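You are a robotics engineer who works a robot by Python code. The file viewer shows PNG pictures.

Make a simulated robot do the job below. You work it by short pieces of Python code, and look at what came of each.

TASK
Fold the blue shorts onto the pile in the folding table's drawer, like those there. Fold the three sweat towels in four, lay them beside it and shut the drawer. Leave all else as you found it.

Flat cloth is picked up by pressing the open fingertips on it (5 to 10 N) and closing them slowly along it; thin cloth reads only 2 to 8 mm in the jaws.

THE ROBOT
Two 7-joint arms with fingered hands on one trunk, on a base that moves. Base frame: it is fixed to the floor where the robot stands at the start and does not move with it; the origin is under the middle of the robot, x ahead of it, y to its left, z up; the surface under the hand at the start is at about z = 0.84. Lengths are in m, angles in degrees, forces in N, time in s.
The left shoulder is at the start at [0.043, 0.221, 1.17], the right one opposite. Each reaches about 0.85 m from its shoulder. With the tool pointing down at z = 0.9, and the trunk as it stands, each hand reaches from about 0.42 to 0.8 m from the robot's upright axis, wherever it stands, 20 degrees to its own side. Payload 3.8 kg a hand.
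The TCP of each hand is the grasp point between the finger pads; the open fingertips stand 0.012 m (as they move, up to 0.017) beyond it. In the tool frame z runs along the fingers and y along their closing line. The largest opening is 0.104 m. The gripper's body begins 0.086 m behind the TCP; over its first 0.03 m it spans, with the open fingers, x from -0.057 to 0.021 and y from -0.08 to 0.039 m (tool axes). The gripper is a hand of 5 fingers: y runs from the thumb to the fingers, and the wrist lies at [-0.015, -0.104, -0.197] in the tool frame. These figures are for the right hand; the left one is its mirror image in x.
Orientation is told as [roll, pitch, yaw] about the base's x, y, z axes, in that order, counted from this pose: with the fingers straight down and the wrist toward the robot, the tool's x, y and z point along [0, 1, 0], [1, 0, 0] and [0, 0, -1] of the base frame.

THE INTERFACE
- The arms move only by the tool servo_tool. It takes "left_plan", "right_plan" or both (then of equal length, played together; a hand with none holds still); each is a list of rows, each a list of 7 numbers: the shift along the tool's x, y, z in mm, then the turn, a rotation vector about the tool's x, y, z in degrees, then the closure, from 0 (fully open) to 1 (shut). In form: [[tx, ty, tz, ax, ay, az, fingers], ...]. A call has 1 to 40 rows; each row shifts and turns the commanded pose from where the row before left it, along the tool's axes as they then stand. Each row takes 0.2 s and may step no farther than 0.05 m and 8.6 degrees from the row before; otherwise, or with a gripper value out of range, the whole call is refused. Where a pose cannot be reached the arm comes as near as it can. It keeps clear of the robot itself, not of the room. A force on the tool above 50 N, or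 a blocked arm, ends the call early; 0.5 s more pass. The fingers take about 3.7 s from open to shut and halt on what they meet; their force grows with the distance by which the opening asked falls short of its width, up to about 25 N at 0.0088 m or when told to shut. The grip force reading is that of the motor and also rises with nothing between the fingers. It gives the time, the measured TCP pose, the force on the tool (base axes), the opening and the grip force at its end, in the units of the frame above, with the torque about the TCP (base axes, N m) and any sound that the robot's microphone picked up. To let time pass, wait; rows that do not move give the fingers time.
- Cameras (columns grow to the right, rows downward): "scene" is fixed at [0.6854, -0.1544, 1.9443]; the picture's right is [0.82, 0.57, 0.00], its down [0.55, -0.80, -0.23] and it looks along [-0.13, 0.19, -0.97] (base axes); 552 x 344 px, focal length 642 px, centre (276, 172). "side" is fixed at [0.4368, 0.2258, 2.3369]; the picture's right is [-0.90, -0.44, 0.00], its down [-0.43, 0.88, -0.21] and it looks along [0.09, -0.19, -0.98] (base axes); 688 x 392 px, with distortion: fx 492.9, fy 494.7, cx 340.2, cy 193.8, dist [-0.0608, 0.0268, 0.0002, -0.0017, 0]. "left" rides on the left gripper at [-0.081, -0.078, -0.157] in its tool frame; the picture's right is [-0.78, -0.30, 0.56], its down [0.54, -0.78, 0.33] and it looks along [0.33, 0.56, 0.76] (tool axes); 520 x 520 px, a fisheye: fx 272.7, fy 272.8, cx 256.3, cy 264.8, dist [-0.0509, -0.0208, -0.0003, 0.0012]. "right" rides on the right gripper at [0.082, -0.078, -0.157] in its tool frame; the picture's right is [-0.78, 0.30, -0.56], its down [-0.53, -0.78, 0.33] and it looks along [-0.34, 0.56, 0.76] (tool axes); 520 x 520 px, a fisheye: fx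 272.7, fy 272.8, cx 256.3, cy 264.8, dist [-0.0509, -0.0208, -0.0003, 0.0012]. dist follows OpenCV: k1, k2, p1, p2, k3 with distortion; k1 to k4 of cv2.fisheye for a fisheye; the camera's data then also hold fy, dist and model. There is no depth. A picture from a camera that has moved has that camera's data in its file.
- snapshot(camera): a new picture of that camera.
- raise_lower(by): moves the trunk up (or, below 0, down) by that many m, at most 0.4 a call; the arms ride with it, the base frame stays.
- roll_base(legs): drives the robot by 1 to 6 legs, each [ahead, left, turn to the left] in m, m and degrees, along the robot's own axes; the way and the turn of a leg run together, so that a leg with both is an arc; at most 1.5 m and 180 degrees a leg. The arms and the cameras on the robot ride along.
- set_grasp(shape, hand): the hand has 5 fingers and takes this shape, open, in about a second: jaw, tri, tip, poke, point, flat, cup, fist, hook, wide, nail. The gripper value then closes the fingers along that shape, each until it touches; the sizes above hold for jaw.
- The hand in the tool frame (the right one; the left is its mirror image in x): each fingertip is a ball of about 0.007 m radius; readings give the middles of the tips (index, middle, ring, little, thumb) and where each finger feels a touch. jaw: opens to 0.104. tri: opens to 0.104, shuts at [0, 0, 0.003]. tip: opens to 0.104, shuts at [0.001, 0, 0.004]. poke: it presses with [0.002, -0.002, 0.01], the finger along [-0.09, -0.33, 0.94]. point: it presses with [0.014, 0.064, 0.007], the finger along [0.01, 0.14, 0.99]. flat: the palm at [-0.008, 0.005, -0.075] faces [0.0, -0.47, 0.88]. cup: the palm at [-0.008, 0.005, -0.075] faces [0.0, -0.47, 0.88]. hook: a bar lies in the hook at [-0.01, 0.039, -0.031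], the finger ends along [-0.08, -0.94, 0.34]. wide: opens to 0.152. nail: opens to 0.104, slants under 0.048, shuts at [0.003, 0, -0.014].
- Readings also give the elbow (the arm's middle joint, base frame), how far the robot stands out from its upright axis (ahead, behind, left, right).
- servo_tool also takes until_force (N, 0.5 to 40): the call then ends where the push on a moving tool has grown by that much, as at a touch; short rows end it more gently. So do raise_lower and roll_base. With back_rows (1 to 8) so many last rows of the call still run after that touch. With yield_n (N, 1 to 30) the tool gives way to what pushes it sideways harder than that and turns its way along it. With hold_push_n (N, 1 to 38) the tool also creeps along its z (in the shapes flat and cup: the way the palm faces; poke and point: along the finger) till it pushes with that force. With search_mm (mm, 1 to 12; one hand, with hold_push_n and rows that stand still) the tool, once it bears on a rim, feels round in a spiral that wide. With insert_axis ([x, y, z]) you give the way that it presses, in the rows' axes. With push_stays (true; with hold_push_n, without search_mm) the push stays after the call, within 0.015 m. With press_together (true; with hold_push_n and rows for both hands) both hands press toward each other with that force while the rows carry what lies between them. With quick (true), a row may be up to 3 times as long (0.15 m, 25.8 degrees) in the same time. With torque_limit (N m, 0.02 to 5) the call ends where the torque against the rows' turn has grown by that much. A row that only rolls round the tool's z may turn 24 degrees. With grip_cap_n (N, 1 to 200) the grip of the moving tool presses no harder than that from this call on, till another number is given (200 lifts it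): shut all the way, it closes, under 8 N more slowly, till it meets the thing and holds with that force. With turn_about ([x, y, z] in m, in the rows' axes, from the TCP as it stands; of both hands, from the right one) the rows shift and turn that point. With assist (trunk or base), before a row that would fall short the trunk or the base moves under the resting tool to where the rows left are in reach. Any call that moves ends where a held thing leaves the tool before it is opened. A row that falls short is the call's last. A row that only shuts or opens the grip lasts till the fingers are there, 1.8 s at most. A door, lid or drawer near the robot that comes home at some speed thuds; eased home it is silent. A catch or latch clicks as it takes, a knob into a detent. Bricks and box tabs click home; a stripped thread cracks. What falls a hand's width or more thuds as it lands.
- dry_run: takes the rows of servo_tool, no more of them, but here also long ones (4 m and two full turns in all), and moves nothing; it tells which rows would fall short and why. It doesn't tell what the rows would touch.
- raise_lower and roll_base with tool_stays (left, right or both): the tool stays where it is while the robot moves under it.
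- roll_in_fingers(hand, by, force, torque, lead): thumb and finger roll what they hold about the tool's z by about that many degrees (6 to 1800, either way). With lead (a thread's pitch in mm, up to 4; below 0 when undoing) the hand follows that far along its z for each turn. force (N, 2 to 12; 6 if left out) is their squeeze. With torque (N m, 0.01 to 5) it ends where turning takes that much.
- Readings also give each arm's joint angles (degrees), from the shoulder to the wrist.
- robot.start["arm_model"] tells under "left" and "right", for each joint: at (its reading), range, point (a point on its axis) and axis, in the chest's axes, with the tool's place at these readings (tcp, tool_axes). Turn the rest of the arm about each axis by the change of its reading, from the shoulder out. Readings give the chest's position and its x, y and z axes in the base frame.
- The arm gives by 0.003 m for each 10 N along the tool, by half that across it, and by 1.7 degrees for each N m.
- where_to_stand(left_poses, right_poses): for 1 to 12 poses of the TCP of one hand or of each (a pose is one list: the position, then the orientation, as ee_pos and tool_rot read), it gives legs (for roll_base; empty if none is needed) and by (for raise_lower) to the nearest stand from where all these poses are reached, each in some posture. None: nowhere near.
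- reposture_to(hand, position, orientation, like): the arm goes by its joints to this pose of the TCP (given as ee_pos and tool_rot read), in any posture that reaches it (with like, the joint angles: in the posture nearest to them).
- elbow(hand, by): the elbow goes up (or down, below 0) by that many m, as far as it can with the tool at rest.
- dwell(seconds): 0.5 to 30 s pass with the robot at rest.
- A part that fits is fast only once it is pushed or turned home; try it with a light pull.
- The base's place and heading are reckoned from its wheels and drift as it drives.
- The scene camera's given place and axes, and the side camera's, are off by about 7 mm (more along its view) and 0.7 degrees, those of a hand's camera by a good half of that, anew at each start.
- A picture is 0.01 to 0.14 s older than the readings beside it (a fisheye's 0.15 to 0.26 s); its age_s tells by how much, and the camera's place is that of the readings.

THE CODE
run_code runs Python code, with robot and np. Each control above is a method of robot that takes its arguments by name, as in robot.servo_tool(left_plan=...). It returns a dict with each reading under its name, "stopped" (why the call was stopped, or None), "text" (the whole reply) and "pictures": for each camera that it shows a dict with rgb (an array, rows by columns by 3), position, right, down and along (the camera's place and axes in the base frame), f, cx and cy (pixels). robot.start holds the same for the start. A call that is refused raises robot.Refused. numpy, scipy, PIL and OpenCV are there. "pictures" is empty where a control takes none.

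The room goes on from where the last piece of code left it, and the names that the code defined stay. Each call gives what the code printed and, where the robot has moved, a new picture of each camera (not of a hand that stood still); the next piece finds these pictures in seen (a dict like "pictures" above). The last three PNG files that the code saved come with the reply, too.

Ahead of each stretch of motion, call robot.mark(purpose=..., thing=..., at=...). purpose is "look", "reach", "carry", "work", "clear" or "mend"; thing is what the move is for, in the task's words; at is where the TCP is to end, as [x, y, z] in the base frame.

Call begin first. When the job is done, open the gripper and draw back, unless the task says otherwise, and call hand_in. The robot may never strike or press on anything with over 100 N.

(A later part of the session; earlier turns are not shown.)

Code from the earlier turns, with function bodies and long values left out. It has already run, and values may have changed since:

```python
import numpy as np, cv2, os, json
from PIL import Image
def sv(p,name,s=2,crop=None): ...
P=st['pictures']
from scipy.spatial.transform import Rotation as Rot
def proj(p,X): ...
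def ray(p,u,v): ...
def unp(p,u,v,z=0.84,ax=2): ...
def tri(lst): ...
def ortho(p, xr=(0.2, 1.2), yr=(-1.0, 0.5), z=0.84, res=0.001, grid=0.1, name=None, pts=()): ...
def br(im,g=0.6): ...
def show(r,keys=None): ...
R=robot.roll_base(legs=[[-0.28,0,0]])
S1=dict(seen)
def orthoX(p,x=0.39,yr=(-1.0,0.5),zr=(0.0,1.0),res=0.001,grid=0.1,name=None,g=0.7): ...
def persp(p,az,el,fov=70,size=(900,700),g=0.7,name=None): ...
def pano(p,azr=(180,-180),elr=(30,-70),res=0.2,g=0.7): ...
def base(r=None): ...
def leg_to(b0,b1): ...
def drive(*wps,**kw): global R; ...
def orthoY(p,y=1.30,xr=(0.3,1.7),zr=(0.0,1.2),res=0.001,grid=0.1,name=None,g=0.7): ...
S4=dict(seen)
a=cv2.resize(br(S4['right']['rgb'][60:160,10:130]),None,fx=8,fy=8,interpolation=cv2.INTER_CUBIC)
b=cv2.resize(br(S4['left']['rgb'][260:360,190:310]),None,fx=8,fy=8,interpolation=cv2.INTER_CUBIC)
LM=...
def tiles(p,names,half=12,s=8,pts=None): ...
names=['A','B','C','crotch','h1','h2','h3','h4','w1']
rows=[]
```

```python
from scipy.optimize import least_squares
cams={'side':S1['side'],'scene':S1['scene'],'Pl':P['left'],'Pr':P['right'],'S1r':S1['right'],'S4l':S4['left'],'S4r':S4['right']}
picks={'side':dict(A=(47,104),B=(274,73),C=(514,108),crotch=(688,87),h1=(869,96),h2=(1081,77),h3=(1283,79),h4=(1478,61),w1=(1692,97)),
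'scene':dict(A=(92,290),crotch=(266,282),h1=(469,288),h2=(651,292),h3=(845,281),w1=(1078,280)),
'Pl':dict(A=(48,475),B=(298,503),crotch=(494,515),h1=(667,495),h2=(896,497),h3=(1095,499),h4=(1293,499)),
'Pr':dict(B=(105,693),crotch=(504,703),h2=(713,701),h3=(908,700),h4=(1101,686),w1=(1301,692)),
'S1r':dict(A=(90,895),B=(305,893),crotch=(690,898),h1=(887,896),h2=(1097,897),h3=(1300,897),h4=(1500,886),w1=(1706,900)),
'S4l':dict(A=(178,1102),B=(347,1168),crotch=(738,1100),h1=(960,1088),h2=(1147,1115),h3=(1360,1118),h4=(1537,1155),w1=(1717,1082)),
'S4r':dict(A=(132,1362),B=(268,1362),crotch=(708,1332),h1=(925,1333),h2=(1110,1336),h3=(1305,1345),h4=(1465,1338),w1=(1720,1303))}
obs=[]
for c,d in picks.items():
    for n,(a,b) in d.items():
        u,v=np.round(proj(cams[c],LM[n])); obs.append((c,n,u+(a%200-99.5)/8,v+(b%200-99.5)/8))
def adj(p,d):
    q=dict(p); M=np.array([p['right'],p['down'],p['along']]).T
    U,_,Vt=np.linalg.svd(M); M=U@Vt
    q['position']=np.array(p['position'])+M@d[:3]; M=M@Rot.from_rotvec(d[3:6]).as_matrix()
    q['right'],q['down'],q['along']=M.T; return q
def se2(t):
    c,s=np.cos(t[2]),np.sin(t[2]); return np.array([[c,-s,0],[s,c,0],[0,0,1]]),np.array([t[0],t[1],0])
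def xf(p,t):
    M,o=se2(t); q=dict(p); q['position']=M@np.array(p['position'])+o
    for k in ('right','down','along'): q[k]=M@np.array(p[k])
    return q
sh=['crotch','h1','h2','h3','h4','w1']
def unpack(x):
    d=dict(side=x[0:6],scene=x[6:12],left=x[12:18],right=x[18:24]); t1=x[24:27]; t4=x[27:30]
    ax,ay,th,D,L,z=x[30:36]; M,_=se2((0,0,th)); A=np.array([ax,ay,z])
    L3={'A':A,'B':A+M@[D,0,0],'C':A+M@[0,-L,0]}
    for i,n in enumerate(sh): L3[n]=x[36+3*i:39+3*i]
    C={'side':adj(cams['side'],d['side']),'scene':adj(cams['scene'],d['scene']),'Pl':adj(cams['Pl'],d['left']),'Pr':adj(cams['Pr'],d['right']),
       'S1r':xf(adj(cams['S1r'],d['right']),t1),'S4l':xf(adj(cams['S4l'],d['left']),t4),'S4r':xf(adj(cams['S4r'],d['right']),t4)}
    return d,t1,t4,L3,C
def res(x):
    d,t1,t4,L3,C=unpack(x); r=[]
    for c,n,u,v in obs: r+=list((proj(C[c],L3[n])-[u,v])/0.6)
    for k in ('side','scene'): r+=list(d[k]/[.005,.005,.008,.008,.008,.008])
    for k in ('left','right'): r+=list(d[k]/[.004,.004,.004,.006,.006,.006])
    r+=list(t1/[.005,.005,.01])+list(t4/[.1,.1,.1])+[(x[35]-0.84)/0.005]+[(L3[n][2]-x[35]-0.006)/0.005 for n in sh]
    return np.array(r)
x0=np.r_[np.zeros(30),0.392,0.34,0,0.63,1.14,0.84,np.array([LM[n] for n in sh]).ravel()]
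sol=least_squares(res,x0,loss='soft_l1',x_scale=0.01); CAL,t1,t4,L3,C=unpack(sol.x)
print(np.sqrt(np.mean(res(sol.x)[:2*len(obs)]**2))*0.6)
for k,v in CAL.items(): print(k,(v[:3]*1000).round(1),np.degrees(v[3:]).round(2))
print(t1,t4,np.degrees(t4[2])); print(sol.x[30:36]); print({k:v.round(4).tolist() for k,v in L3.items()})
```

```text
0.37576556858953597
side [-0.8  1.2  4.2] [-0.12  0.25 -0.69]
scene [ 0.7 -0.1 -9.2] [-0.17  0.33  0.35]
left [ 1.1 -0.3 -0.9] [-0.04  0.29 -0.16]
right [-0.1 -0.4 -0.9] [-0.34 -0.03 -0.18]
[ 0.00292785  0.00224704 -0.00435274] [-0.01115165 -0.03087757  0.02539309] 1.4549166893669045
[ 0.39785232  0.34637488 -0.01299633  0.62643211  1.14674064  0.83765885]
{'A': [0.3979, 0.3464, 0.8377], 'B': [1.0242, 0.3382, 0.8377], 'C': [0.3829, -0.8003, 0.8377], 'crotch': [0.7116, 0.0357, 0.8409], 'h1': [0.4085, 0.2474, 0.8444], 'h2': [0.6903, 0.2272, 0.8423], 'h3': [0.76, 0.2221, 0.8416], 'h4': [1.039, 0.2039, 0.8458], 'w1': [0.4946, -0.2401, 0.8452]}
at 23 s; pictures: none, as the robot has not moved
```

```python
from scipy.spatial.transform import Slerp
from scipy.interpolate import CubicSpline, PchipInterpolator
ZT=0.838; TD=0.6264; TL=1.1467
def comp(a,b):
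    M,o=se2(a); q=M@np.array([b[0],b[1],0])+o; return np.array([q[0],q[1],a[2]+b[2]])
def inv(a):
    M,o=se2(a); q=-M.T@o; return np.array([q[0],q[1],-a[2]])
th=sol.x[32]; Ow=L3['B']+se2((0,0,th))[0]@[0,-TL/2,0]
W2T=inv(np.array([Ow[0],Ow[1],th+np.pi]))
O2T=comp(W2T,t4)
def toT(X): M,o=se2(O2T); return M@np.asarray(X,float)+o
def toO(X): M,o=se2(O2T); return M.T@(np.asarray(X,float)-o)
def camT(name,p):
    return xf(adj(p,CAL[name]), W2T if name in('side','scene') else O2T)
def snap(name):
    return camT(name,robot.snapshot(camera=name)['pictures'][name])
R0=np.array([[0,1,0],[1,0,0],[0,0,-1.]]).T
def RM(rpy): return Rot.from_euler('xyz',rpy,degrees=True).as_matrix()@R0
def RPY(M): return Rot.from_matrix(M@R0.T).as_euler('xyz',degrees=True)
def pose(h,r=None):
    r=r or R; return toT(r[h+'_ee_pos']), se2(O2T)[0]@RM(r[h+'_tool_rot'])
def poseO(p,rpy):
    M=RM(rpy) if np.ndim(rpy)==1 else rpy
    return [float(v) for v in np.r_[toO(p),RPY(se2(O2T)[0].T@M)]]
def baseT(r=None):
    b=base(r); q=comp(O2T,[b[0],b[1],np.radians(b[2])]); return np.array([q[0],q[1],(np.degrees(q[2])+180)%360-180])
def show(r=None):
    r=r or R
    for h in ('left','right'):
        p,M=pose(h,r)
        print(h[0].upper(),p.round(4).tolist(),RPY(M).round(1).tolist(),'F',(se2(O2T)[0]@r[h+'_ft_force']).round(1).tolist(),'w',r[h+'_width'],'g',r[h+'_gripper_force'],'q',np.round(r[h+'_joint angles']).astype(int).tolist(),'el',toT(r[h+'_elbow']).round(2).tolist())
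    print('t',r['t'],'base',baseT(r).round(3).tolist(),'chest',toT(r['chest position']).round(3).tolist(),'trunk',r['trunk travel left (down, up)'],'STOP',r['stopped'])
    ex=[l for l in r['text'].split('\n') if not l.startswith(('t:','left_ee','right_ee','left_tool','right_tool','left_ft','right_ft','left_wrist','right_wrist','left_width','right_width','left_gripper','right_gripper','left_shape','right_shape','left_fingertips','right_fingertips','left_joint','right_joint','left_elbow','right_elbow','trunk travel','robot x','stands out','chest '))]
    if ex: print('  >>',' | '.join(ex)[:900])
def drive(*wps,**kw):
    global R
    b=baseT(); legs=[]
    for w in wps:
        legs.append(leg_to(b,w)); b=np.array(w,float)
    R=robot.roll_base(legs=legs,**kw); show(R); return R
def mark(purpose,thing,p): robot.mark(purpose=purpose,thing=thing,at=[round(float(v),3) for v in toO(p)])
CL={'left':0.0,'right':0.0}
def path(h,wps,start=None,n=None,v=0.035,w=6.5,smooth=True,ease=True,dense=200):
    """wps: (pos|None, rpy|matrix|None, closure|None). returns list of (p,M,c)"""
    p,M=start[:2] if start else pose(h); c=start[2] if start else CL[h]
    Ps=[np.array(p,float)];Ms=[M];Cs=[c]
    for wp in wps:
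        wp=tuple(wp)+(None,)*(3-len(wp))
        Ps.append(Ps[-1] if wp[0] is None else np.array(wp[0],float))
        Ms.append(Ms[-1] if wp[1] is None else (RM(wp[1]) if np.ndim(wp[1])==1 else wp[1]))
        Cs.append(Cs[-1] if wp[2] is None else wp[2])
    Ps=np.array(Ps); Rs=Rot.from_matrix(np.array(Ms))
    seg=[max(np.linalg.norm(Ps[i+1]-Ps[i])/v,np.degrees((Rs[i].inv()*Rs[i+1]).magnitude())/w,abs(Cs[i+1]-Cs[i])/0.06*0.5,1e-3) for i in range(len(Ps)-1)]
    s=np.r_[0,np.cumsum(seg)]
    if n is None: n=int(np.ceil(s[-1]*(1.15 if ease else 1)))+(1 if ease else 0)
    t=np.arange(1,n+1)/n
    if ease and n>2:
        a=min(0.5,1.5/n); tt=np.linspace(0,1,1001); vel=np.minimum(1,np.minimum(tt,1-tt)/a+0.25); cum=np.r_[0,np.cumsum((vel[1:]+vel[:-1])/2)]; t=np.interp(t,tt,cum/cum[-1])
    t=np.clip(t*s[-1],0,s[-1])
    pp=PchipInterpolator(s,Ps)(t) if smooth and len(Ps)>2 else np.stack([np.interp(t,s,Ps[:,k]) for k in range(3)],1)
    mm=Slerp(s,Rs)(t).as_matrix(); cc=np.interp(t,s,Cs)
    return [(pp[i],mm[i],float(cc[i])) for i in range(n)]
def rows_of(h,seq,start=None):
    p,M=start[:2] if start else pose(h); out=[]
    for q,N,c in seq:
        out.append([float(x) for x in np.r_[M.T@(q-p)*1000,np.degrees(Rot.from_matrix(M.T@N).as_rotvec()),np.clip(c,0,1)]]); p,M=q,N
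    return out
def play(L=None,Rr=None,quiet=False,**kw):
    global R
    pl={}
    if L: pl['left_plan']=rows_of('left',L)
    if Rr: pl['right_plan']=rows_of('right',Rr)
    n=max(len(x) for x in pl.values())
    for k in pl: pl[k]+= [[0,0,0,0,0,0,pl[k][-1][6]]]*(n-len(pl[k]))
    for k in pl:
        a=np.array(pl[k]); lim=3 if kw.get('quick') else 1
        assert np.linalg.norm(a[:,:3],axis=1).max()<=50*lim and np.linalg.norm(a[:,3:6],axis=1).max()<=8.6*lim,(k,np.linalg.norm(a[:,:3],axis=1).max(),np.linalg.norm(a[:,3:6],axis=1).max())
    for i in range(0,n,40):
        R=robot.servo_tool(**{k:x[i:i+40] for k,x in pl.items()},**kw)
        for k in pl: CL[k[:-5]]=pl[k][i:i+40][-1][6]
        if R['stopped']: break
    if not quiet or R['stopped']: show(R)
    return R
def both(Lw,Rw,**kw):
    n=max(len(path('left',Lw,**kw)),len(path('right',Rw,**kw)))
    return path('left',Lw,n=n,**kw),path('right',Rw,n=n,**kw)
def go(L=None,Rr=None,v=0.035,w=6.5,smooth=True,ease=True,**kw):
    k=dict(v=v,w=w,smooth=smooth,ease=ease)
    if L and Rr: a,b=both(L,Rr,**k)
    else: a=path('left',L,**k) if L else None; b=path('right',Rr,**k) if Rr else None
    return play(a,b,**kw)
def dry(L=None,Rr=None):
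    pl={}
    for h,wps in (('left',L),('right',Rr)):
        if wps:
            seq=[(np.array(w[0],float),RM(w[1]) if np.ndim(w[1])==1 else w[1],0.0 if len(w)<3 or w[2] is None else w[2]) for w in wps]
            pl[h+'_plan']=rows_of(h,seq)
    r=robot.dry_run(**pl); print(r['text']); return r
def stand(L=None,Rr=None):
    kw={}
    if L: kw['left_poses']=[poseO(*w[:2]) for w in L]
    if Rr: kw['right_poses']=[poseO(*w[:2]) for w in Rr]
    r=robot.where_to_stand(**kw); print(r['text']); return r
show()
l4,r4=camT('left',S4['left']),camT('right',S4['right'])
print('end',tri([(r4,10+345/8-.44,60+445/8-.44),(l4,190+(1485-960)/8-.44,260+415/8-.44)]))
print('post',tri([(r4,10+412/8-.44,60+372/8-.44),(l4,190+(1403-960)/8-.44,260+320/8-.44)]))
print('post2',unp(r4,10+312/8-.44,60+272/8-.44,0.735))
print({k:(se2(W2T)[0]@v+se2(W2T)[1]).round(4).tolist() for k,v in L3.items()})
ortho(camT('side',S4['side']),xr=(-0.5,0.8),yr=(-0.8,0.8),z=ZT,res=0.0012,name='a.png');
ortho(l4,xr=(-1.3,0.4),yr=(-0.8,1.4),z=0,res=0.002,grid=0.2,name='b.png');
```

```text
L [-0.1567, -0.2477, 1.035] [0.4, 0.3, 9.1] F [0.2, -0.1, -0.1] w 0.1037 g 0.1 q [66, 42, -43, 113, 46, -98, 47] el [-0.47, -0.06, 1.07]
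R [-0.1849, -0.5718, 0.9855] [0.1, -0.1, 9.1] F [-0.2, 0.4, -0.1] w 0.1037 g 0.0 q [54, 50, -42, 131, 43, -98, 57] el [-0.39, -0.89, 1.05]
t 23.5 base [-0.659, -0.492, 8.9] chest [-0.654, -0.492, 1.175] trunk [-0.247, 0.21] STOP None
end (array([-0.03187911, -0.07446735,  0.74615305]), [0.08126381396925224, 0.09361405344686147])
post (array([ 0.00642471, -0.0491432 ,  0.73705386]), [0.16700705764227927, 0.18949012622602046])
post2 [0.00717796 0.04173922 0.735     ]
{'A': [0.6264, -0.5733, 0.8377], 'B': [0.0, -0.5734, 0.8377], 'C': [0.6264, 0.5734, 0.8377], 'crotch': [0.3087, -0.2667, 0.8409], 'h1': [0.6145, -0.4745, 0.8444], 'h2': [0.3325, -0.458, 0.8423], 'h3': [0.2627, -0.4538, 0.8416], 'h4': [-0.0165, -0.4392, 0.8458], 'w1': [0.5221, 0.0118, 0.8452]}
at 23 s; pictures: a.png, b.png
```

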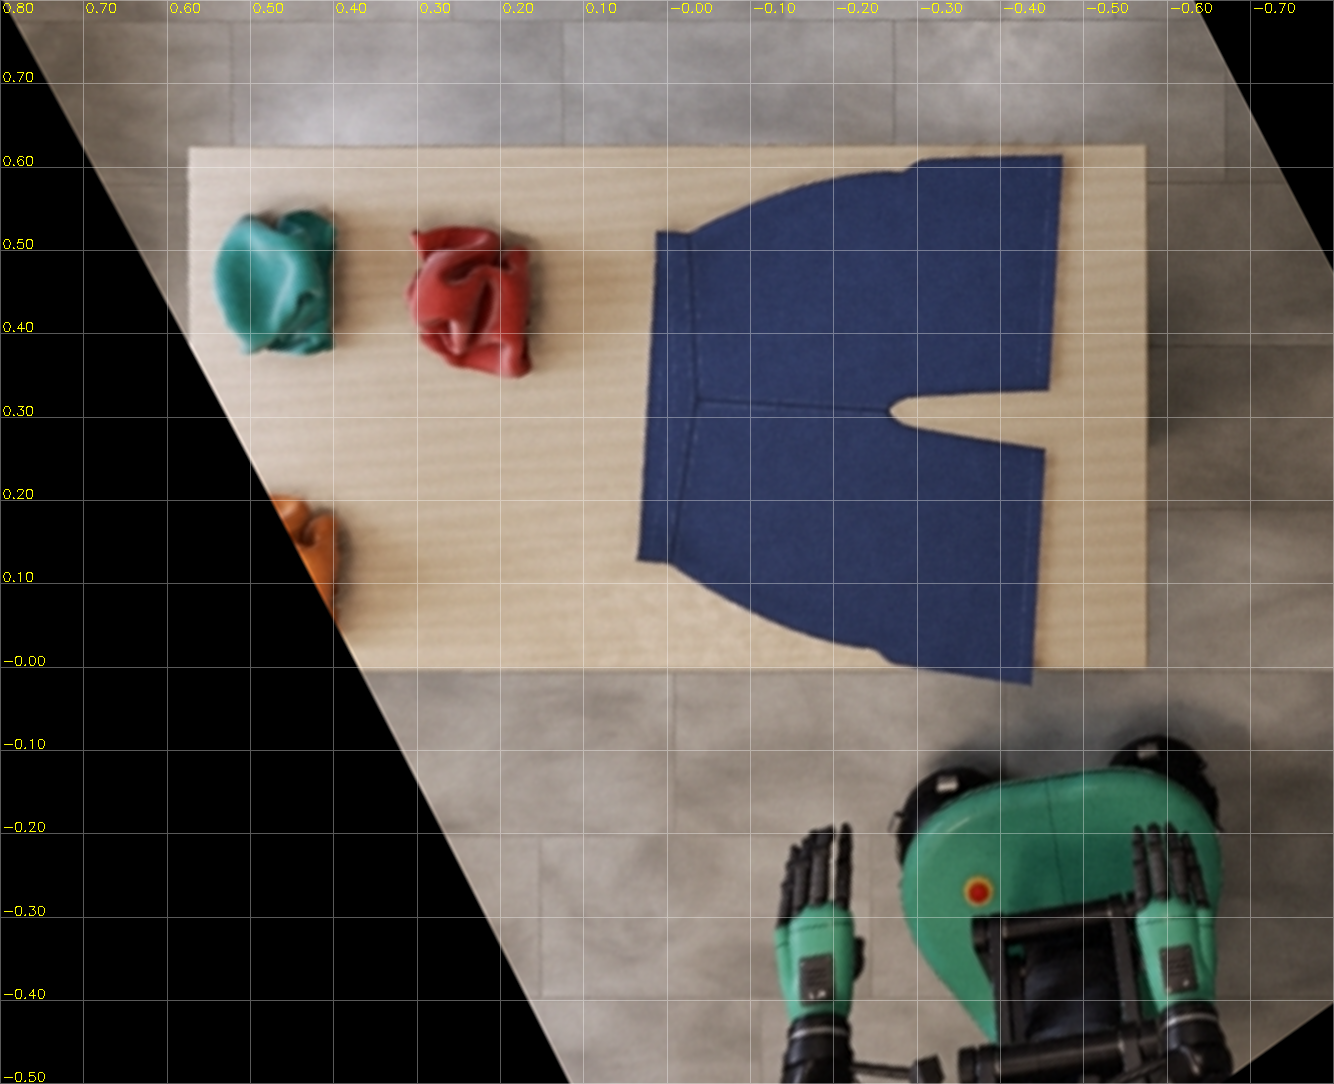

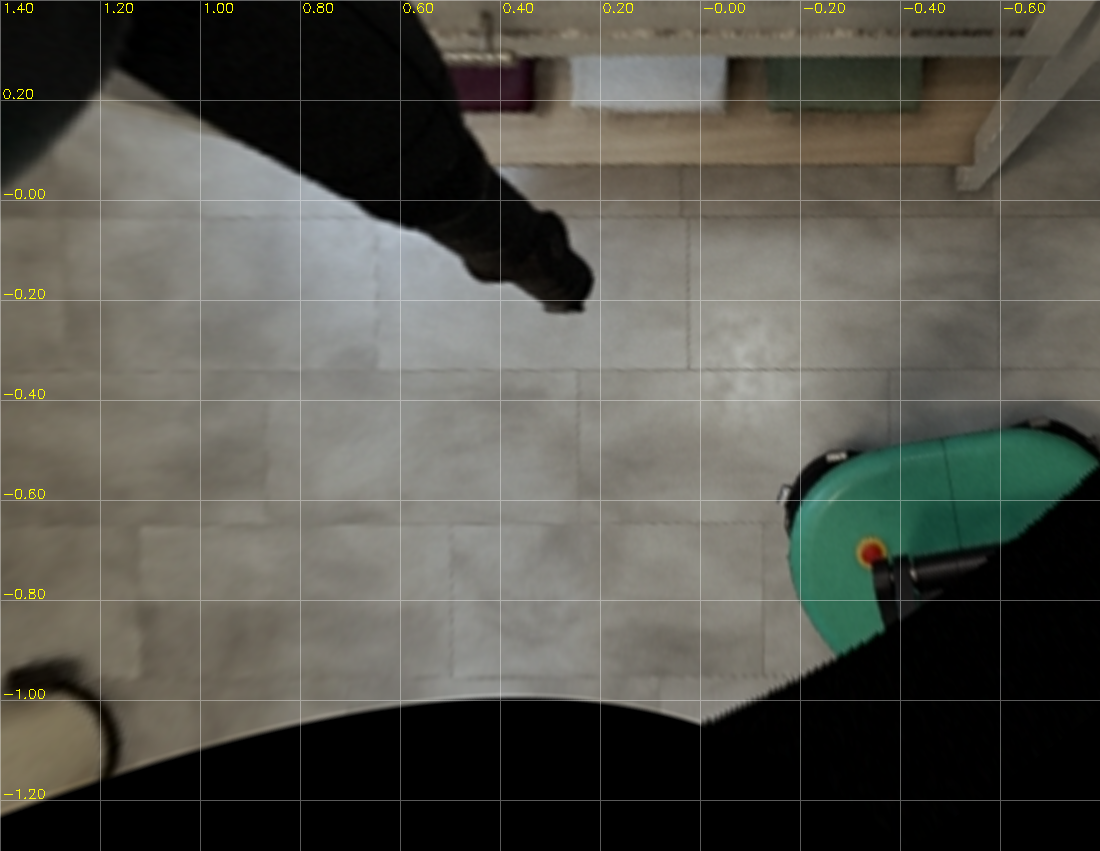

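```python
mark('reach',"drawer's handle",[-0.16,-0.04,1.035])
drive((-0.69,-0.22,0))
dry(L=[((-0.12,-0.01,0.80),(0,-55,0)),((-0.028,-0.01,0.738),(0,-55,0)),((-0.13,-0.01,0.738),(0,-55,0)),((-0.23,-0.01,0.738),(0,-55,0)),((-0.28,-0.01,0.738),(0,-55,0)),((-0.33,-0.01,0.738),(0,-55,0)),((-0.38,-0.01,0.738),(0,-55,0))])
l,r=snap('left'),snap('right')
a=ortho(l,xr=(-0.15,0.1),yr=(-0.2,0.2),z=0.742,res=0.0005,grid=0.05); b=ortho(r,xr=(-0.15,0.1),yr=(-0.2,0.2),z=0.742,res=0.0005,grid=0.05)
Image.fromarray(br(np.hstack([a,b]))).save('a.png')
a=ortho(l,xr=(-0.15,0.7),yr=(-0.65,0.65),z=ZT,res=0.0015); b=ortho(r,xr=(-0.15,0.7),yr=(-0.65,0.65),z=ZT,res=0.0015)
Image.fromarray(br(np.hstack([a,b]))).save('b.png')
```

```text
L [-0.1548, -0.0525, 1.0352] [0.3, 0.2, -0.1] F [-0.1, -0.0, 0.1] w 0.1037 g 0.0 q [66, 42, -43, 113, 46, -98, 47] el [-0.43, 0.19, 1.07]
R [-0.2345, -0.3679, 0.9863] [-0.0, -0.2, -0.1] F [-0.1, -0.0, -0.2] w 0.1037 g 0.0 q [54, 50, -42, 131, 43, -98, 57] el [-0.48, -0.65, 1.05]
t 26.0 base [-0.686, -0.216, -0.1] chest [-0.685, -0.214, 1.175] trunk [-0.247, 0.21] STOP None
every row is in reach
left fingertips at the last pose, as now bent (base frame): [[1.367, -0.227, 0.784], [1.365, -0.244, 0.785], [1.368, -0.26, 0.788], [1.384, -0.276, 0.796], [1.435, -0.235, 0.689]]
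at 26 s; pictures: scene, right, left, side, a.png, b.png
```

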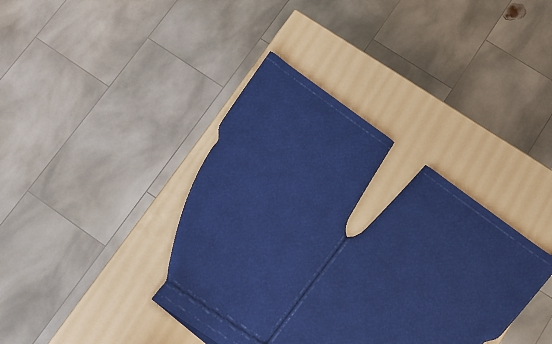

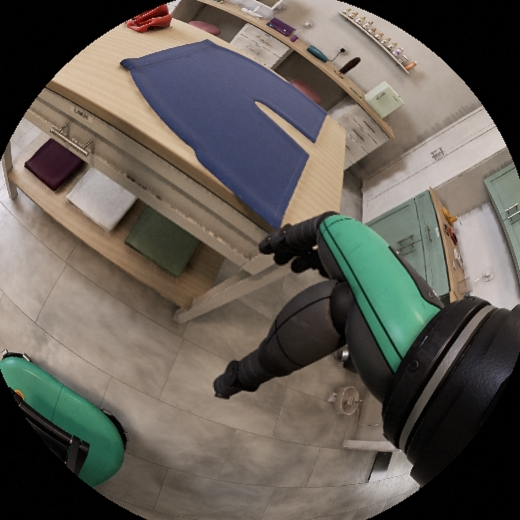

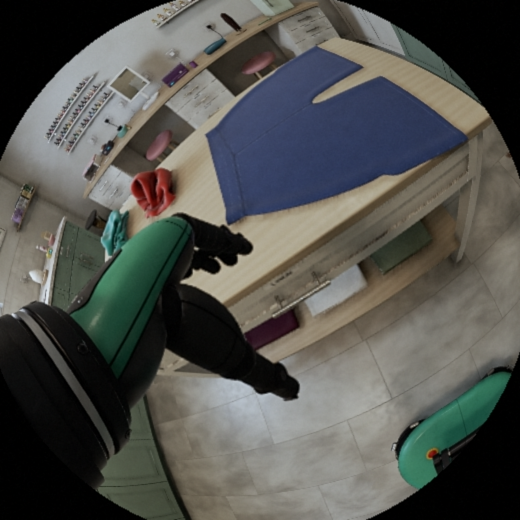

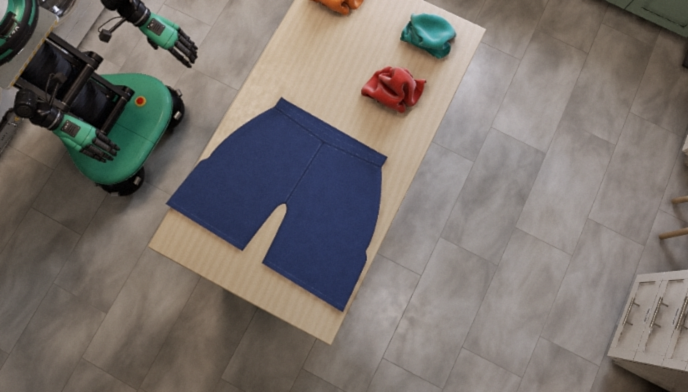

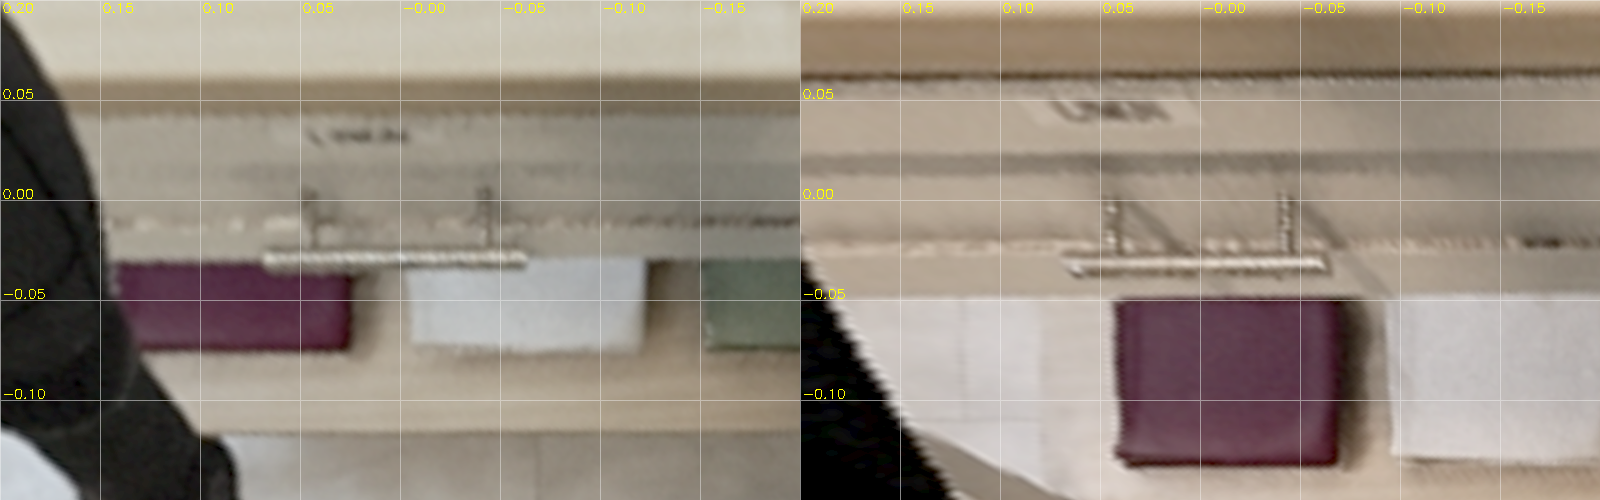

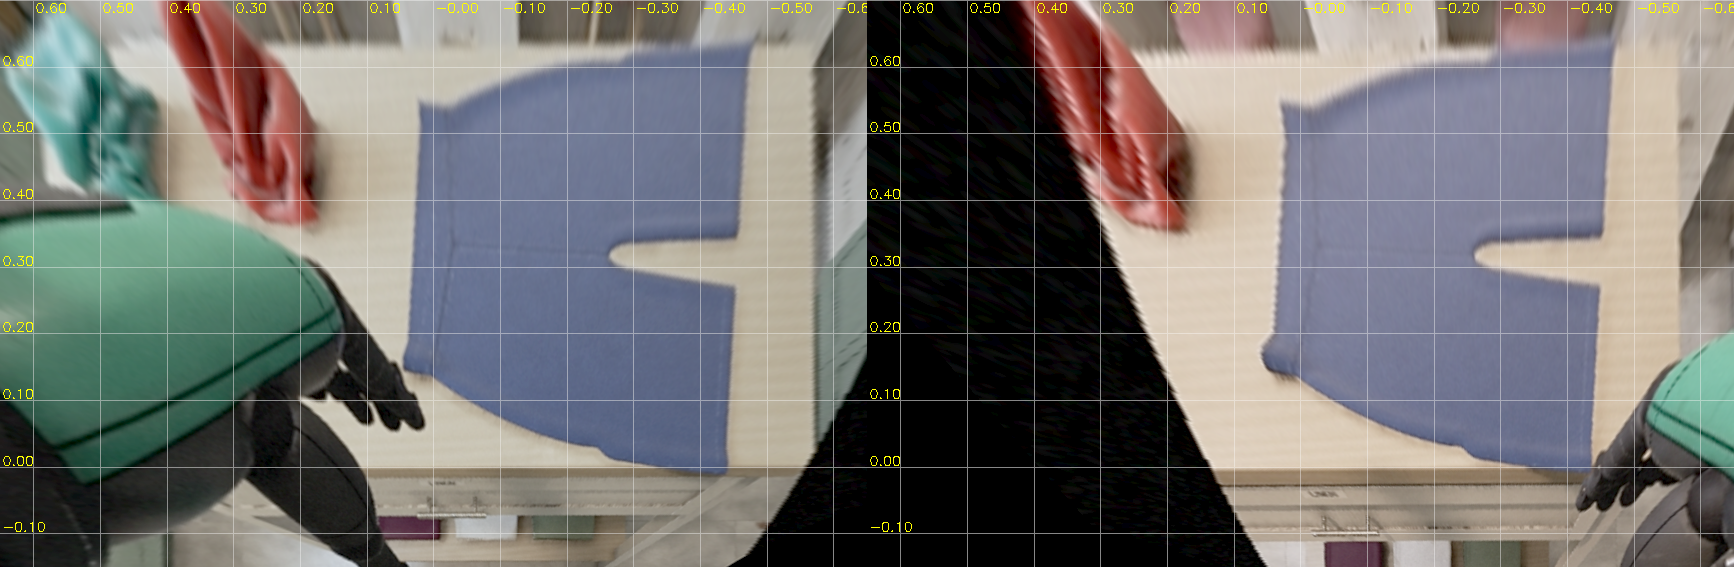

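```python
HG=np.array([-0.027,-0.013,0.740]); HR=(0,-60,0)
zt=RM(HR)[:,2]
mark('reach',"drawer's handle",HG)
go(L=[((-0.15,-0.02,0.85),(0,-45,0),0.45),(HG-0.06*zt,HR,0.58)])
go(L=[(HG,HR,0.58)],v=0.012,until_force=6)
print(R['left_fingertips'])
r=snap('right'); sv(br(r['rgb']),'a.png',7,(0,70,160,210))
```

```text
L [-0.079, -0.0139, 0.7708] [-0.1, -59.8, 0.2] F [-0.2, 0.2, -0.5] w 0.0452 g 0.0 q [26, 36, -55, 78, -87, -48, 133] el [-0.55, 0.16, 0.94]
R [-0.2344, -0.3692, 0.9865] [-0.0, -0.2, -0.1] F [0.3, -0.1, -0.1] w 0.1037 g 0.0 q [54, 50, -42, 131, 43, -98, 57] el [-0.48, -0.65, 1.05]
t 29.1 base [-0.686, -0.217, -0.2] chest [-0.685, -0.215, 1.175] trunk [-0.247, 0.21] STOP None
  >> left joints allow a turn about the tool's z of: [130.0, -180.0]
L [-0.0271, -0.0136, 0.7394] [0.4, -60.2, -0.4] F [-0.1, -0.2, -0.2] w 0.0452 g 0.0 q [36, 25, -60, 55, -96, -47, 147] el [-0.5, 0.11, 0.94]
R [-0.2342, -0.3693, 0.9863] [0.1, -0.2, -0.1] F [0.1, -0.2, -0.1] w 0.1037 g 0.2 q [54, 50, -42, 131, 43, -98, 57] el [-0.48, -0.65, 1.05]
t 32.2 base [-0.686, -0.217, -0.2] chest [-0.685, -0.215, 1.175] trunk [-0.247, 0.21] STOP None
  >> left joints allow a turn about the tool's z of: [130.0, -220.0]
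[[-0.0055, 0.0286, 0.003], [0.0106, 0.0283, 0.004], [0.0269, 0.0301, 0.0001], [0.0433, 0.0327, -0.0122], [0.0007, -0.0297, 0.0028]]
at 32 s; pictures: scene, left, side, a.png
```

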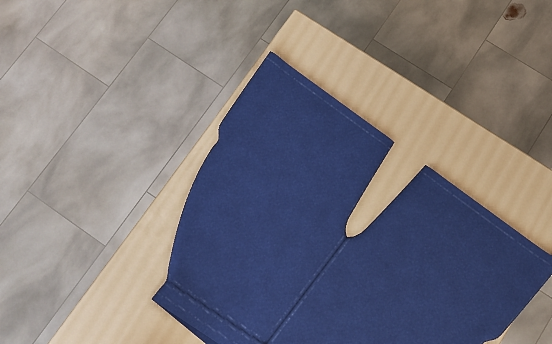

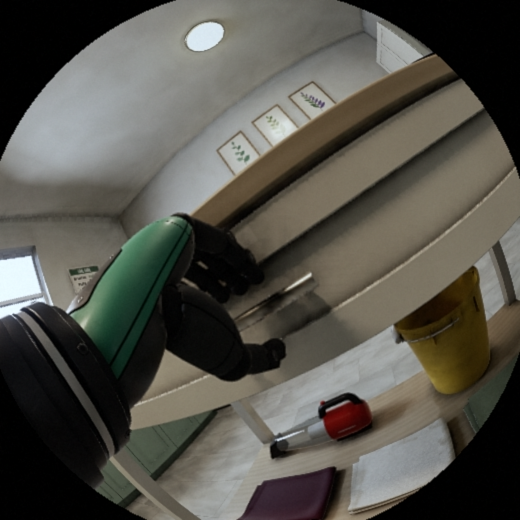

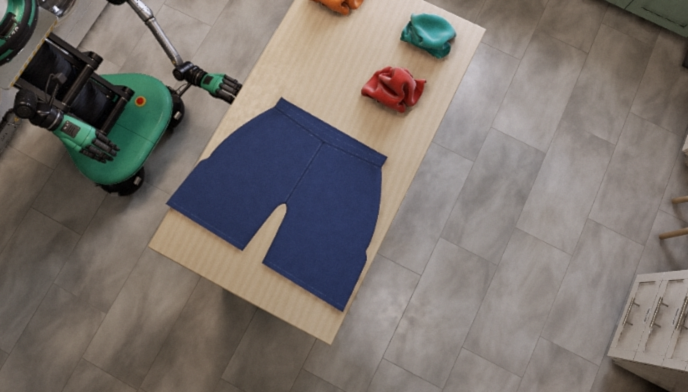

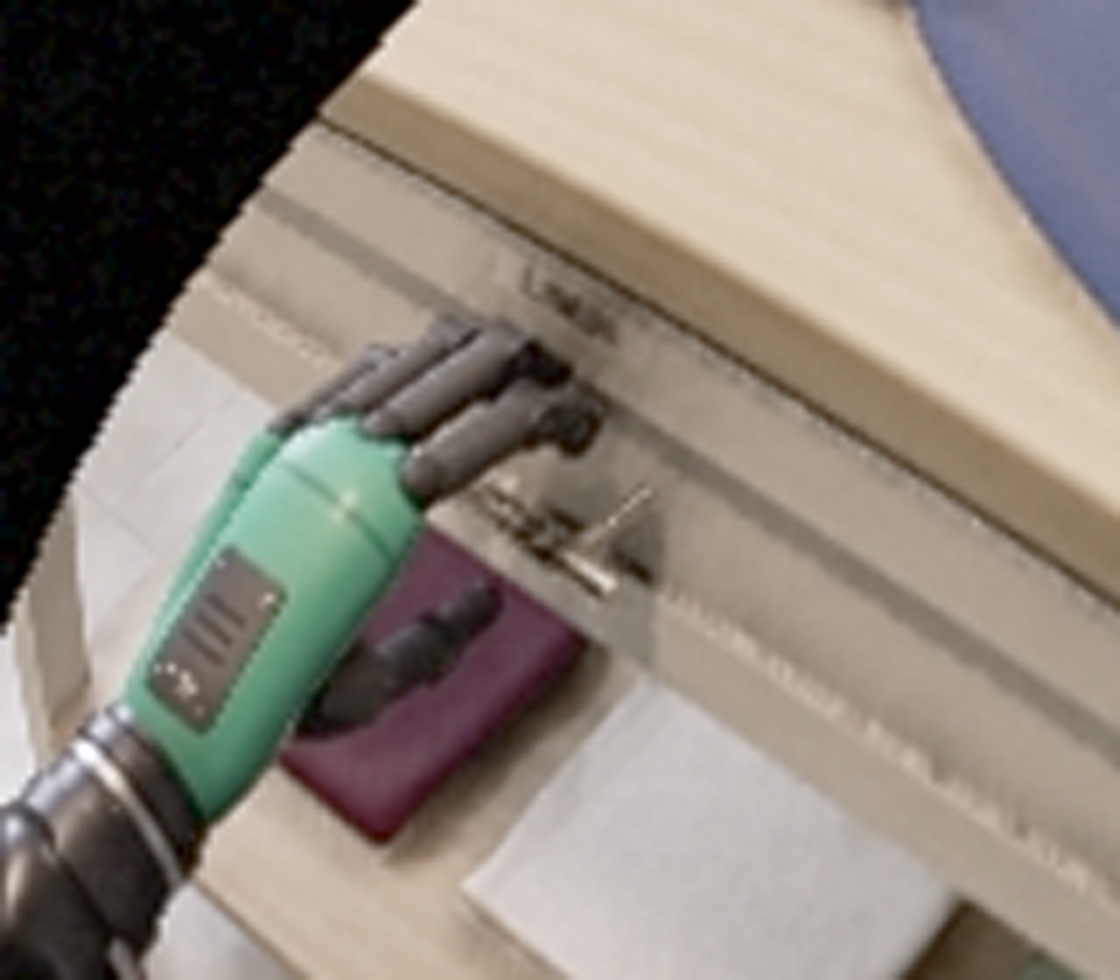

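```python
def grip(L=None,Rr=None,n=1,**kw):
    global R
    pl={}
    if L is not None: pl['left_plan']=[[0,0,0,0,0,0,L]]*n; CL['left']=L
    if Rr is not None: pl['right_plan']=[[0,0,0,0,0,0,Rr]]*n; CL['right']=Rr
    R=robot.servo_tool(**pl,**kw); show(); return R
mark('work',"drawer",HG+[-0.30,0,0])
grip(L=1.0,n=2)
print(R['left_fingertips'])
if R['left_width']>0.005:
    p,M=pose('left')
    go(L=[(p+[-0.10,0,0],None,1.0)],v=0.014,yield_n=6)
```

```text
L [-0.0255, -0.0127, 0.7393] [0.9, -60.2, -0.7] F [3.8, 1.0, 0.1] w 0.003 g 25.1 q [36, 25, -60, 54, -96, -47, 147] el [-0.5, 0.11, 0.94]
R [-0.234, -0.3693, 0.9857] [-0.0, -0.1, -0.1] F [0.2, -0.2, -0.3] w 0.1037 g 0.0 q [54, 50, -42, 131, 43, -98, 57] el [-0.48, -0.65, 1.05]
t 34.5 base [-0.686, -0.217, -0.2] chest [-0.684, -0.216, 1.175] trunk [-0.247, 0.21] STOP None
  >> left_mean force: [-0.94, 0.07, 0.13] | left_touch: [[-0.0089, 0.003, 0.0009], [0.0103, 0.0034, 0.0007], [0.0261, 0.0039, -0.0015], [0.0457, 0.0016, -0.006], [-0.0014, -0.0074, 0.0005]] | right_mean force: [-0.2, 0.07, -0.23] | left joints allow a turn about the tool's z of: [130.0, -220.0]
[[-0.0085, 0.0055, 0.0042], [0.0101, 0.0072, 0.0036], [0.0268, 0.0088, -0.0005], [0.0419, 0.0035, -0.012], [-0.0013, -0.0112, 0.0014]]
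at 35 s; pictures: scene, left, side
```

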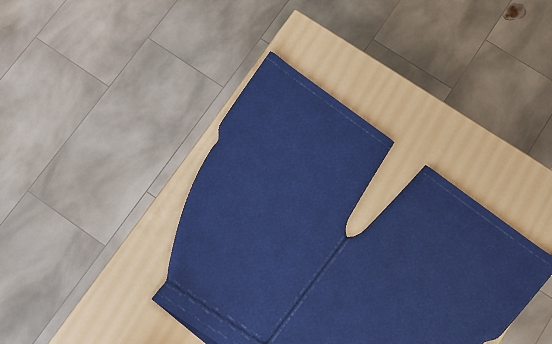

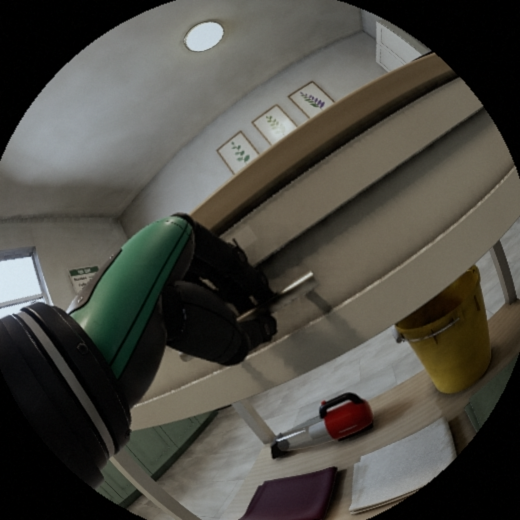

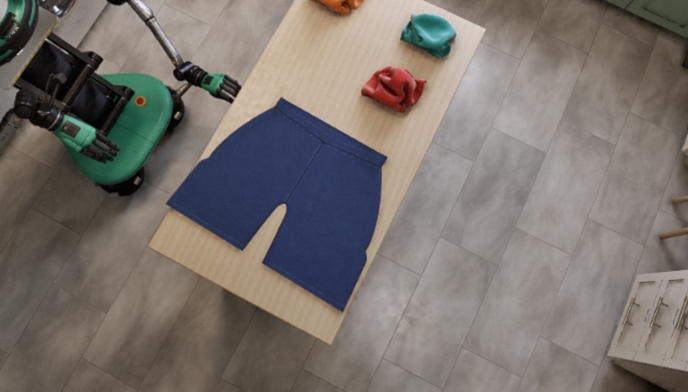

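```python
p,M=pose('left'); H0=p.copy()
go(L=[(p+[-0.24,0,0],None,1.0)],v=0.016,yield_n=8)
```

```text
L [-0.2658, -0.013, 0.739] [0.9, -60.1, -0.7] F [3.0, -0.6, 0.0] w 0.0027 g 24.3 q [2, 48, -59, 98, -94, -67, 132] el [-0.64, 0.21, 0.96]
R [-0.234, -0.3694, 0.9856] [0.1, -0.1, -0.1] F [0.2, 0.0, -0.2] w 0.1037 g 0.1 q [54, 50, -42, 131, 43, -98, 57] el [-0.48, -0.65, 1.05]
t 38.8 base [-0.686, -0.217, -0.2] chest [-0.684, -0.216, 1.175] trunk [-0.247, 0.21] STOP None
  >> left_touch: [[-0.0087, 0.0036, 0.0002], [0.0097, 0.0035, 0.0009], [0.0265, 0.0031, -0.0011], [0.0464, 0.0025, -0.0057], [-0.0005, -0.0083, 0.0]] | left joints allow a turn about the tool's z of: [90.0, -150.0]
at 39 s; pictures: scene, left, side
```

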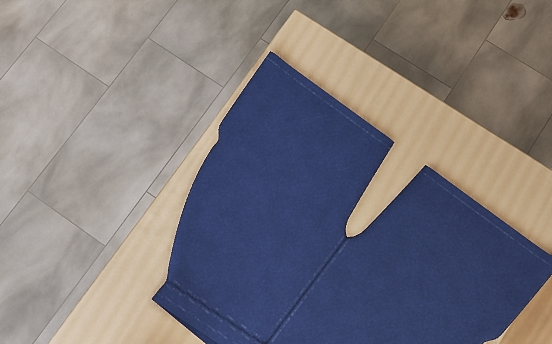

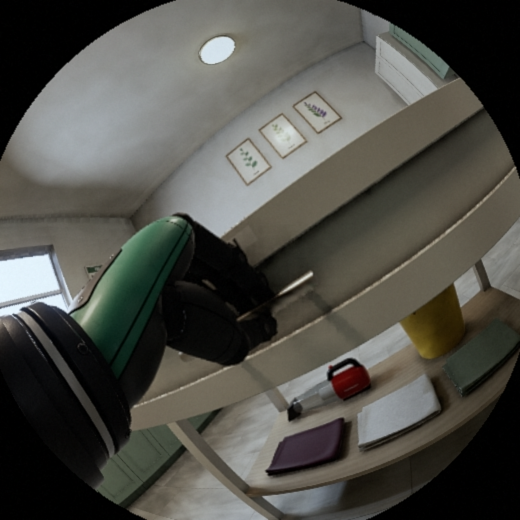

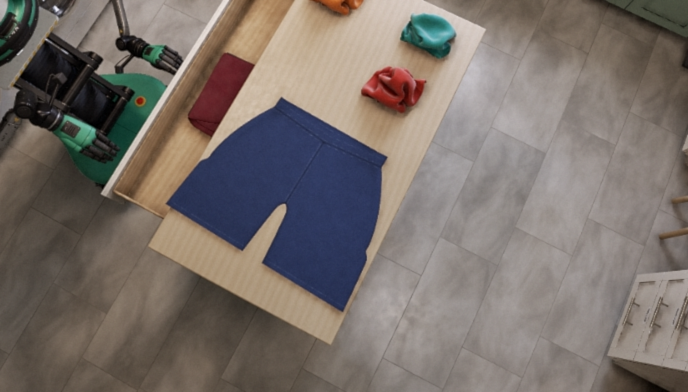

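```python
r=snap('right'); s=snap('side'); D1=dict(right=r,side=s)
sv(br(r['rgb'],0.6),'a.png',4,(0,20,380,360))
a=ortho(r,xr=(-0.35,0.35),yr=(-0.6,0.6),z=0.73,res=0.001); b=ortho(s,xr=(-0.35,0.35),yr=(-0.6,0.6),z=0.73,res=0.001)
Image.fromarray(br(np.vstack([a,b]),0.6)).save('b.png')
```

```text
at 39 s; pictures: a.png, b.png
```

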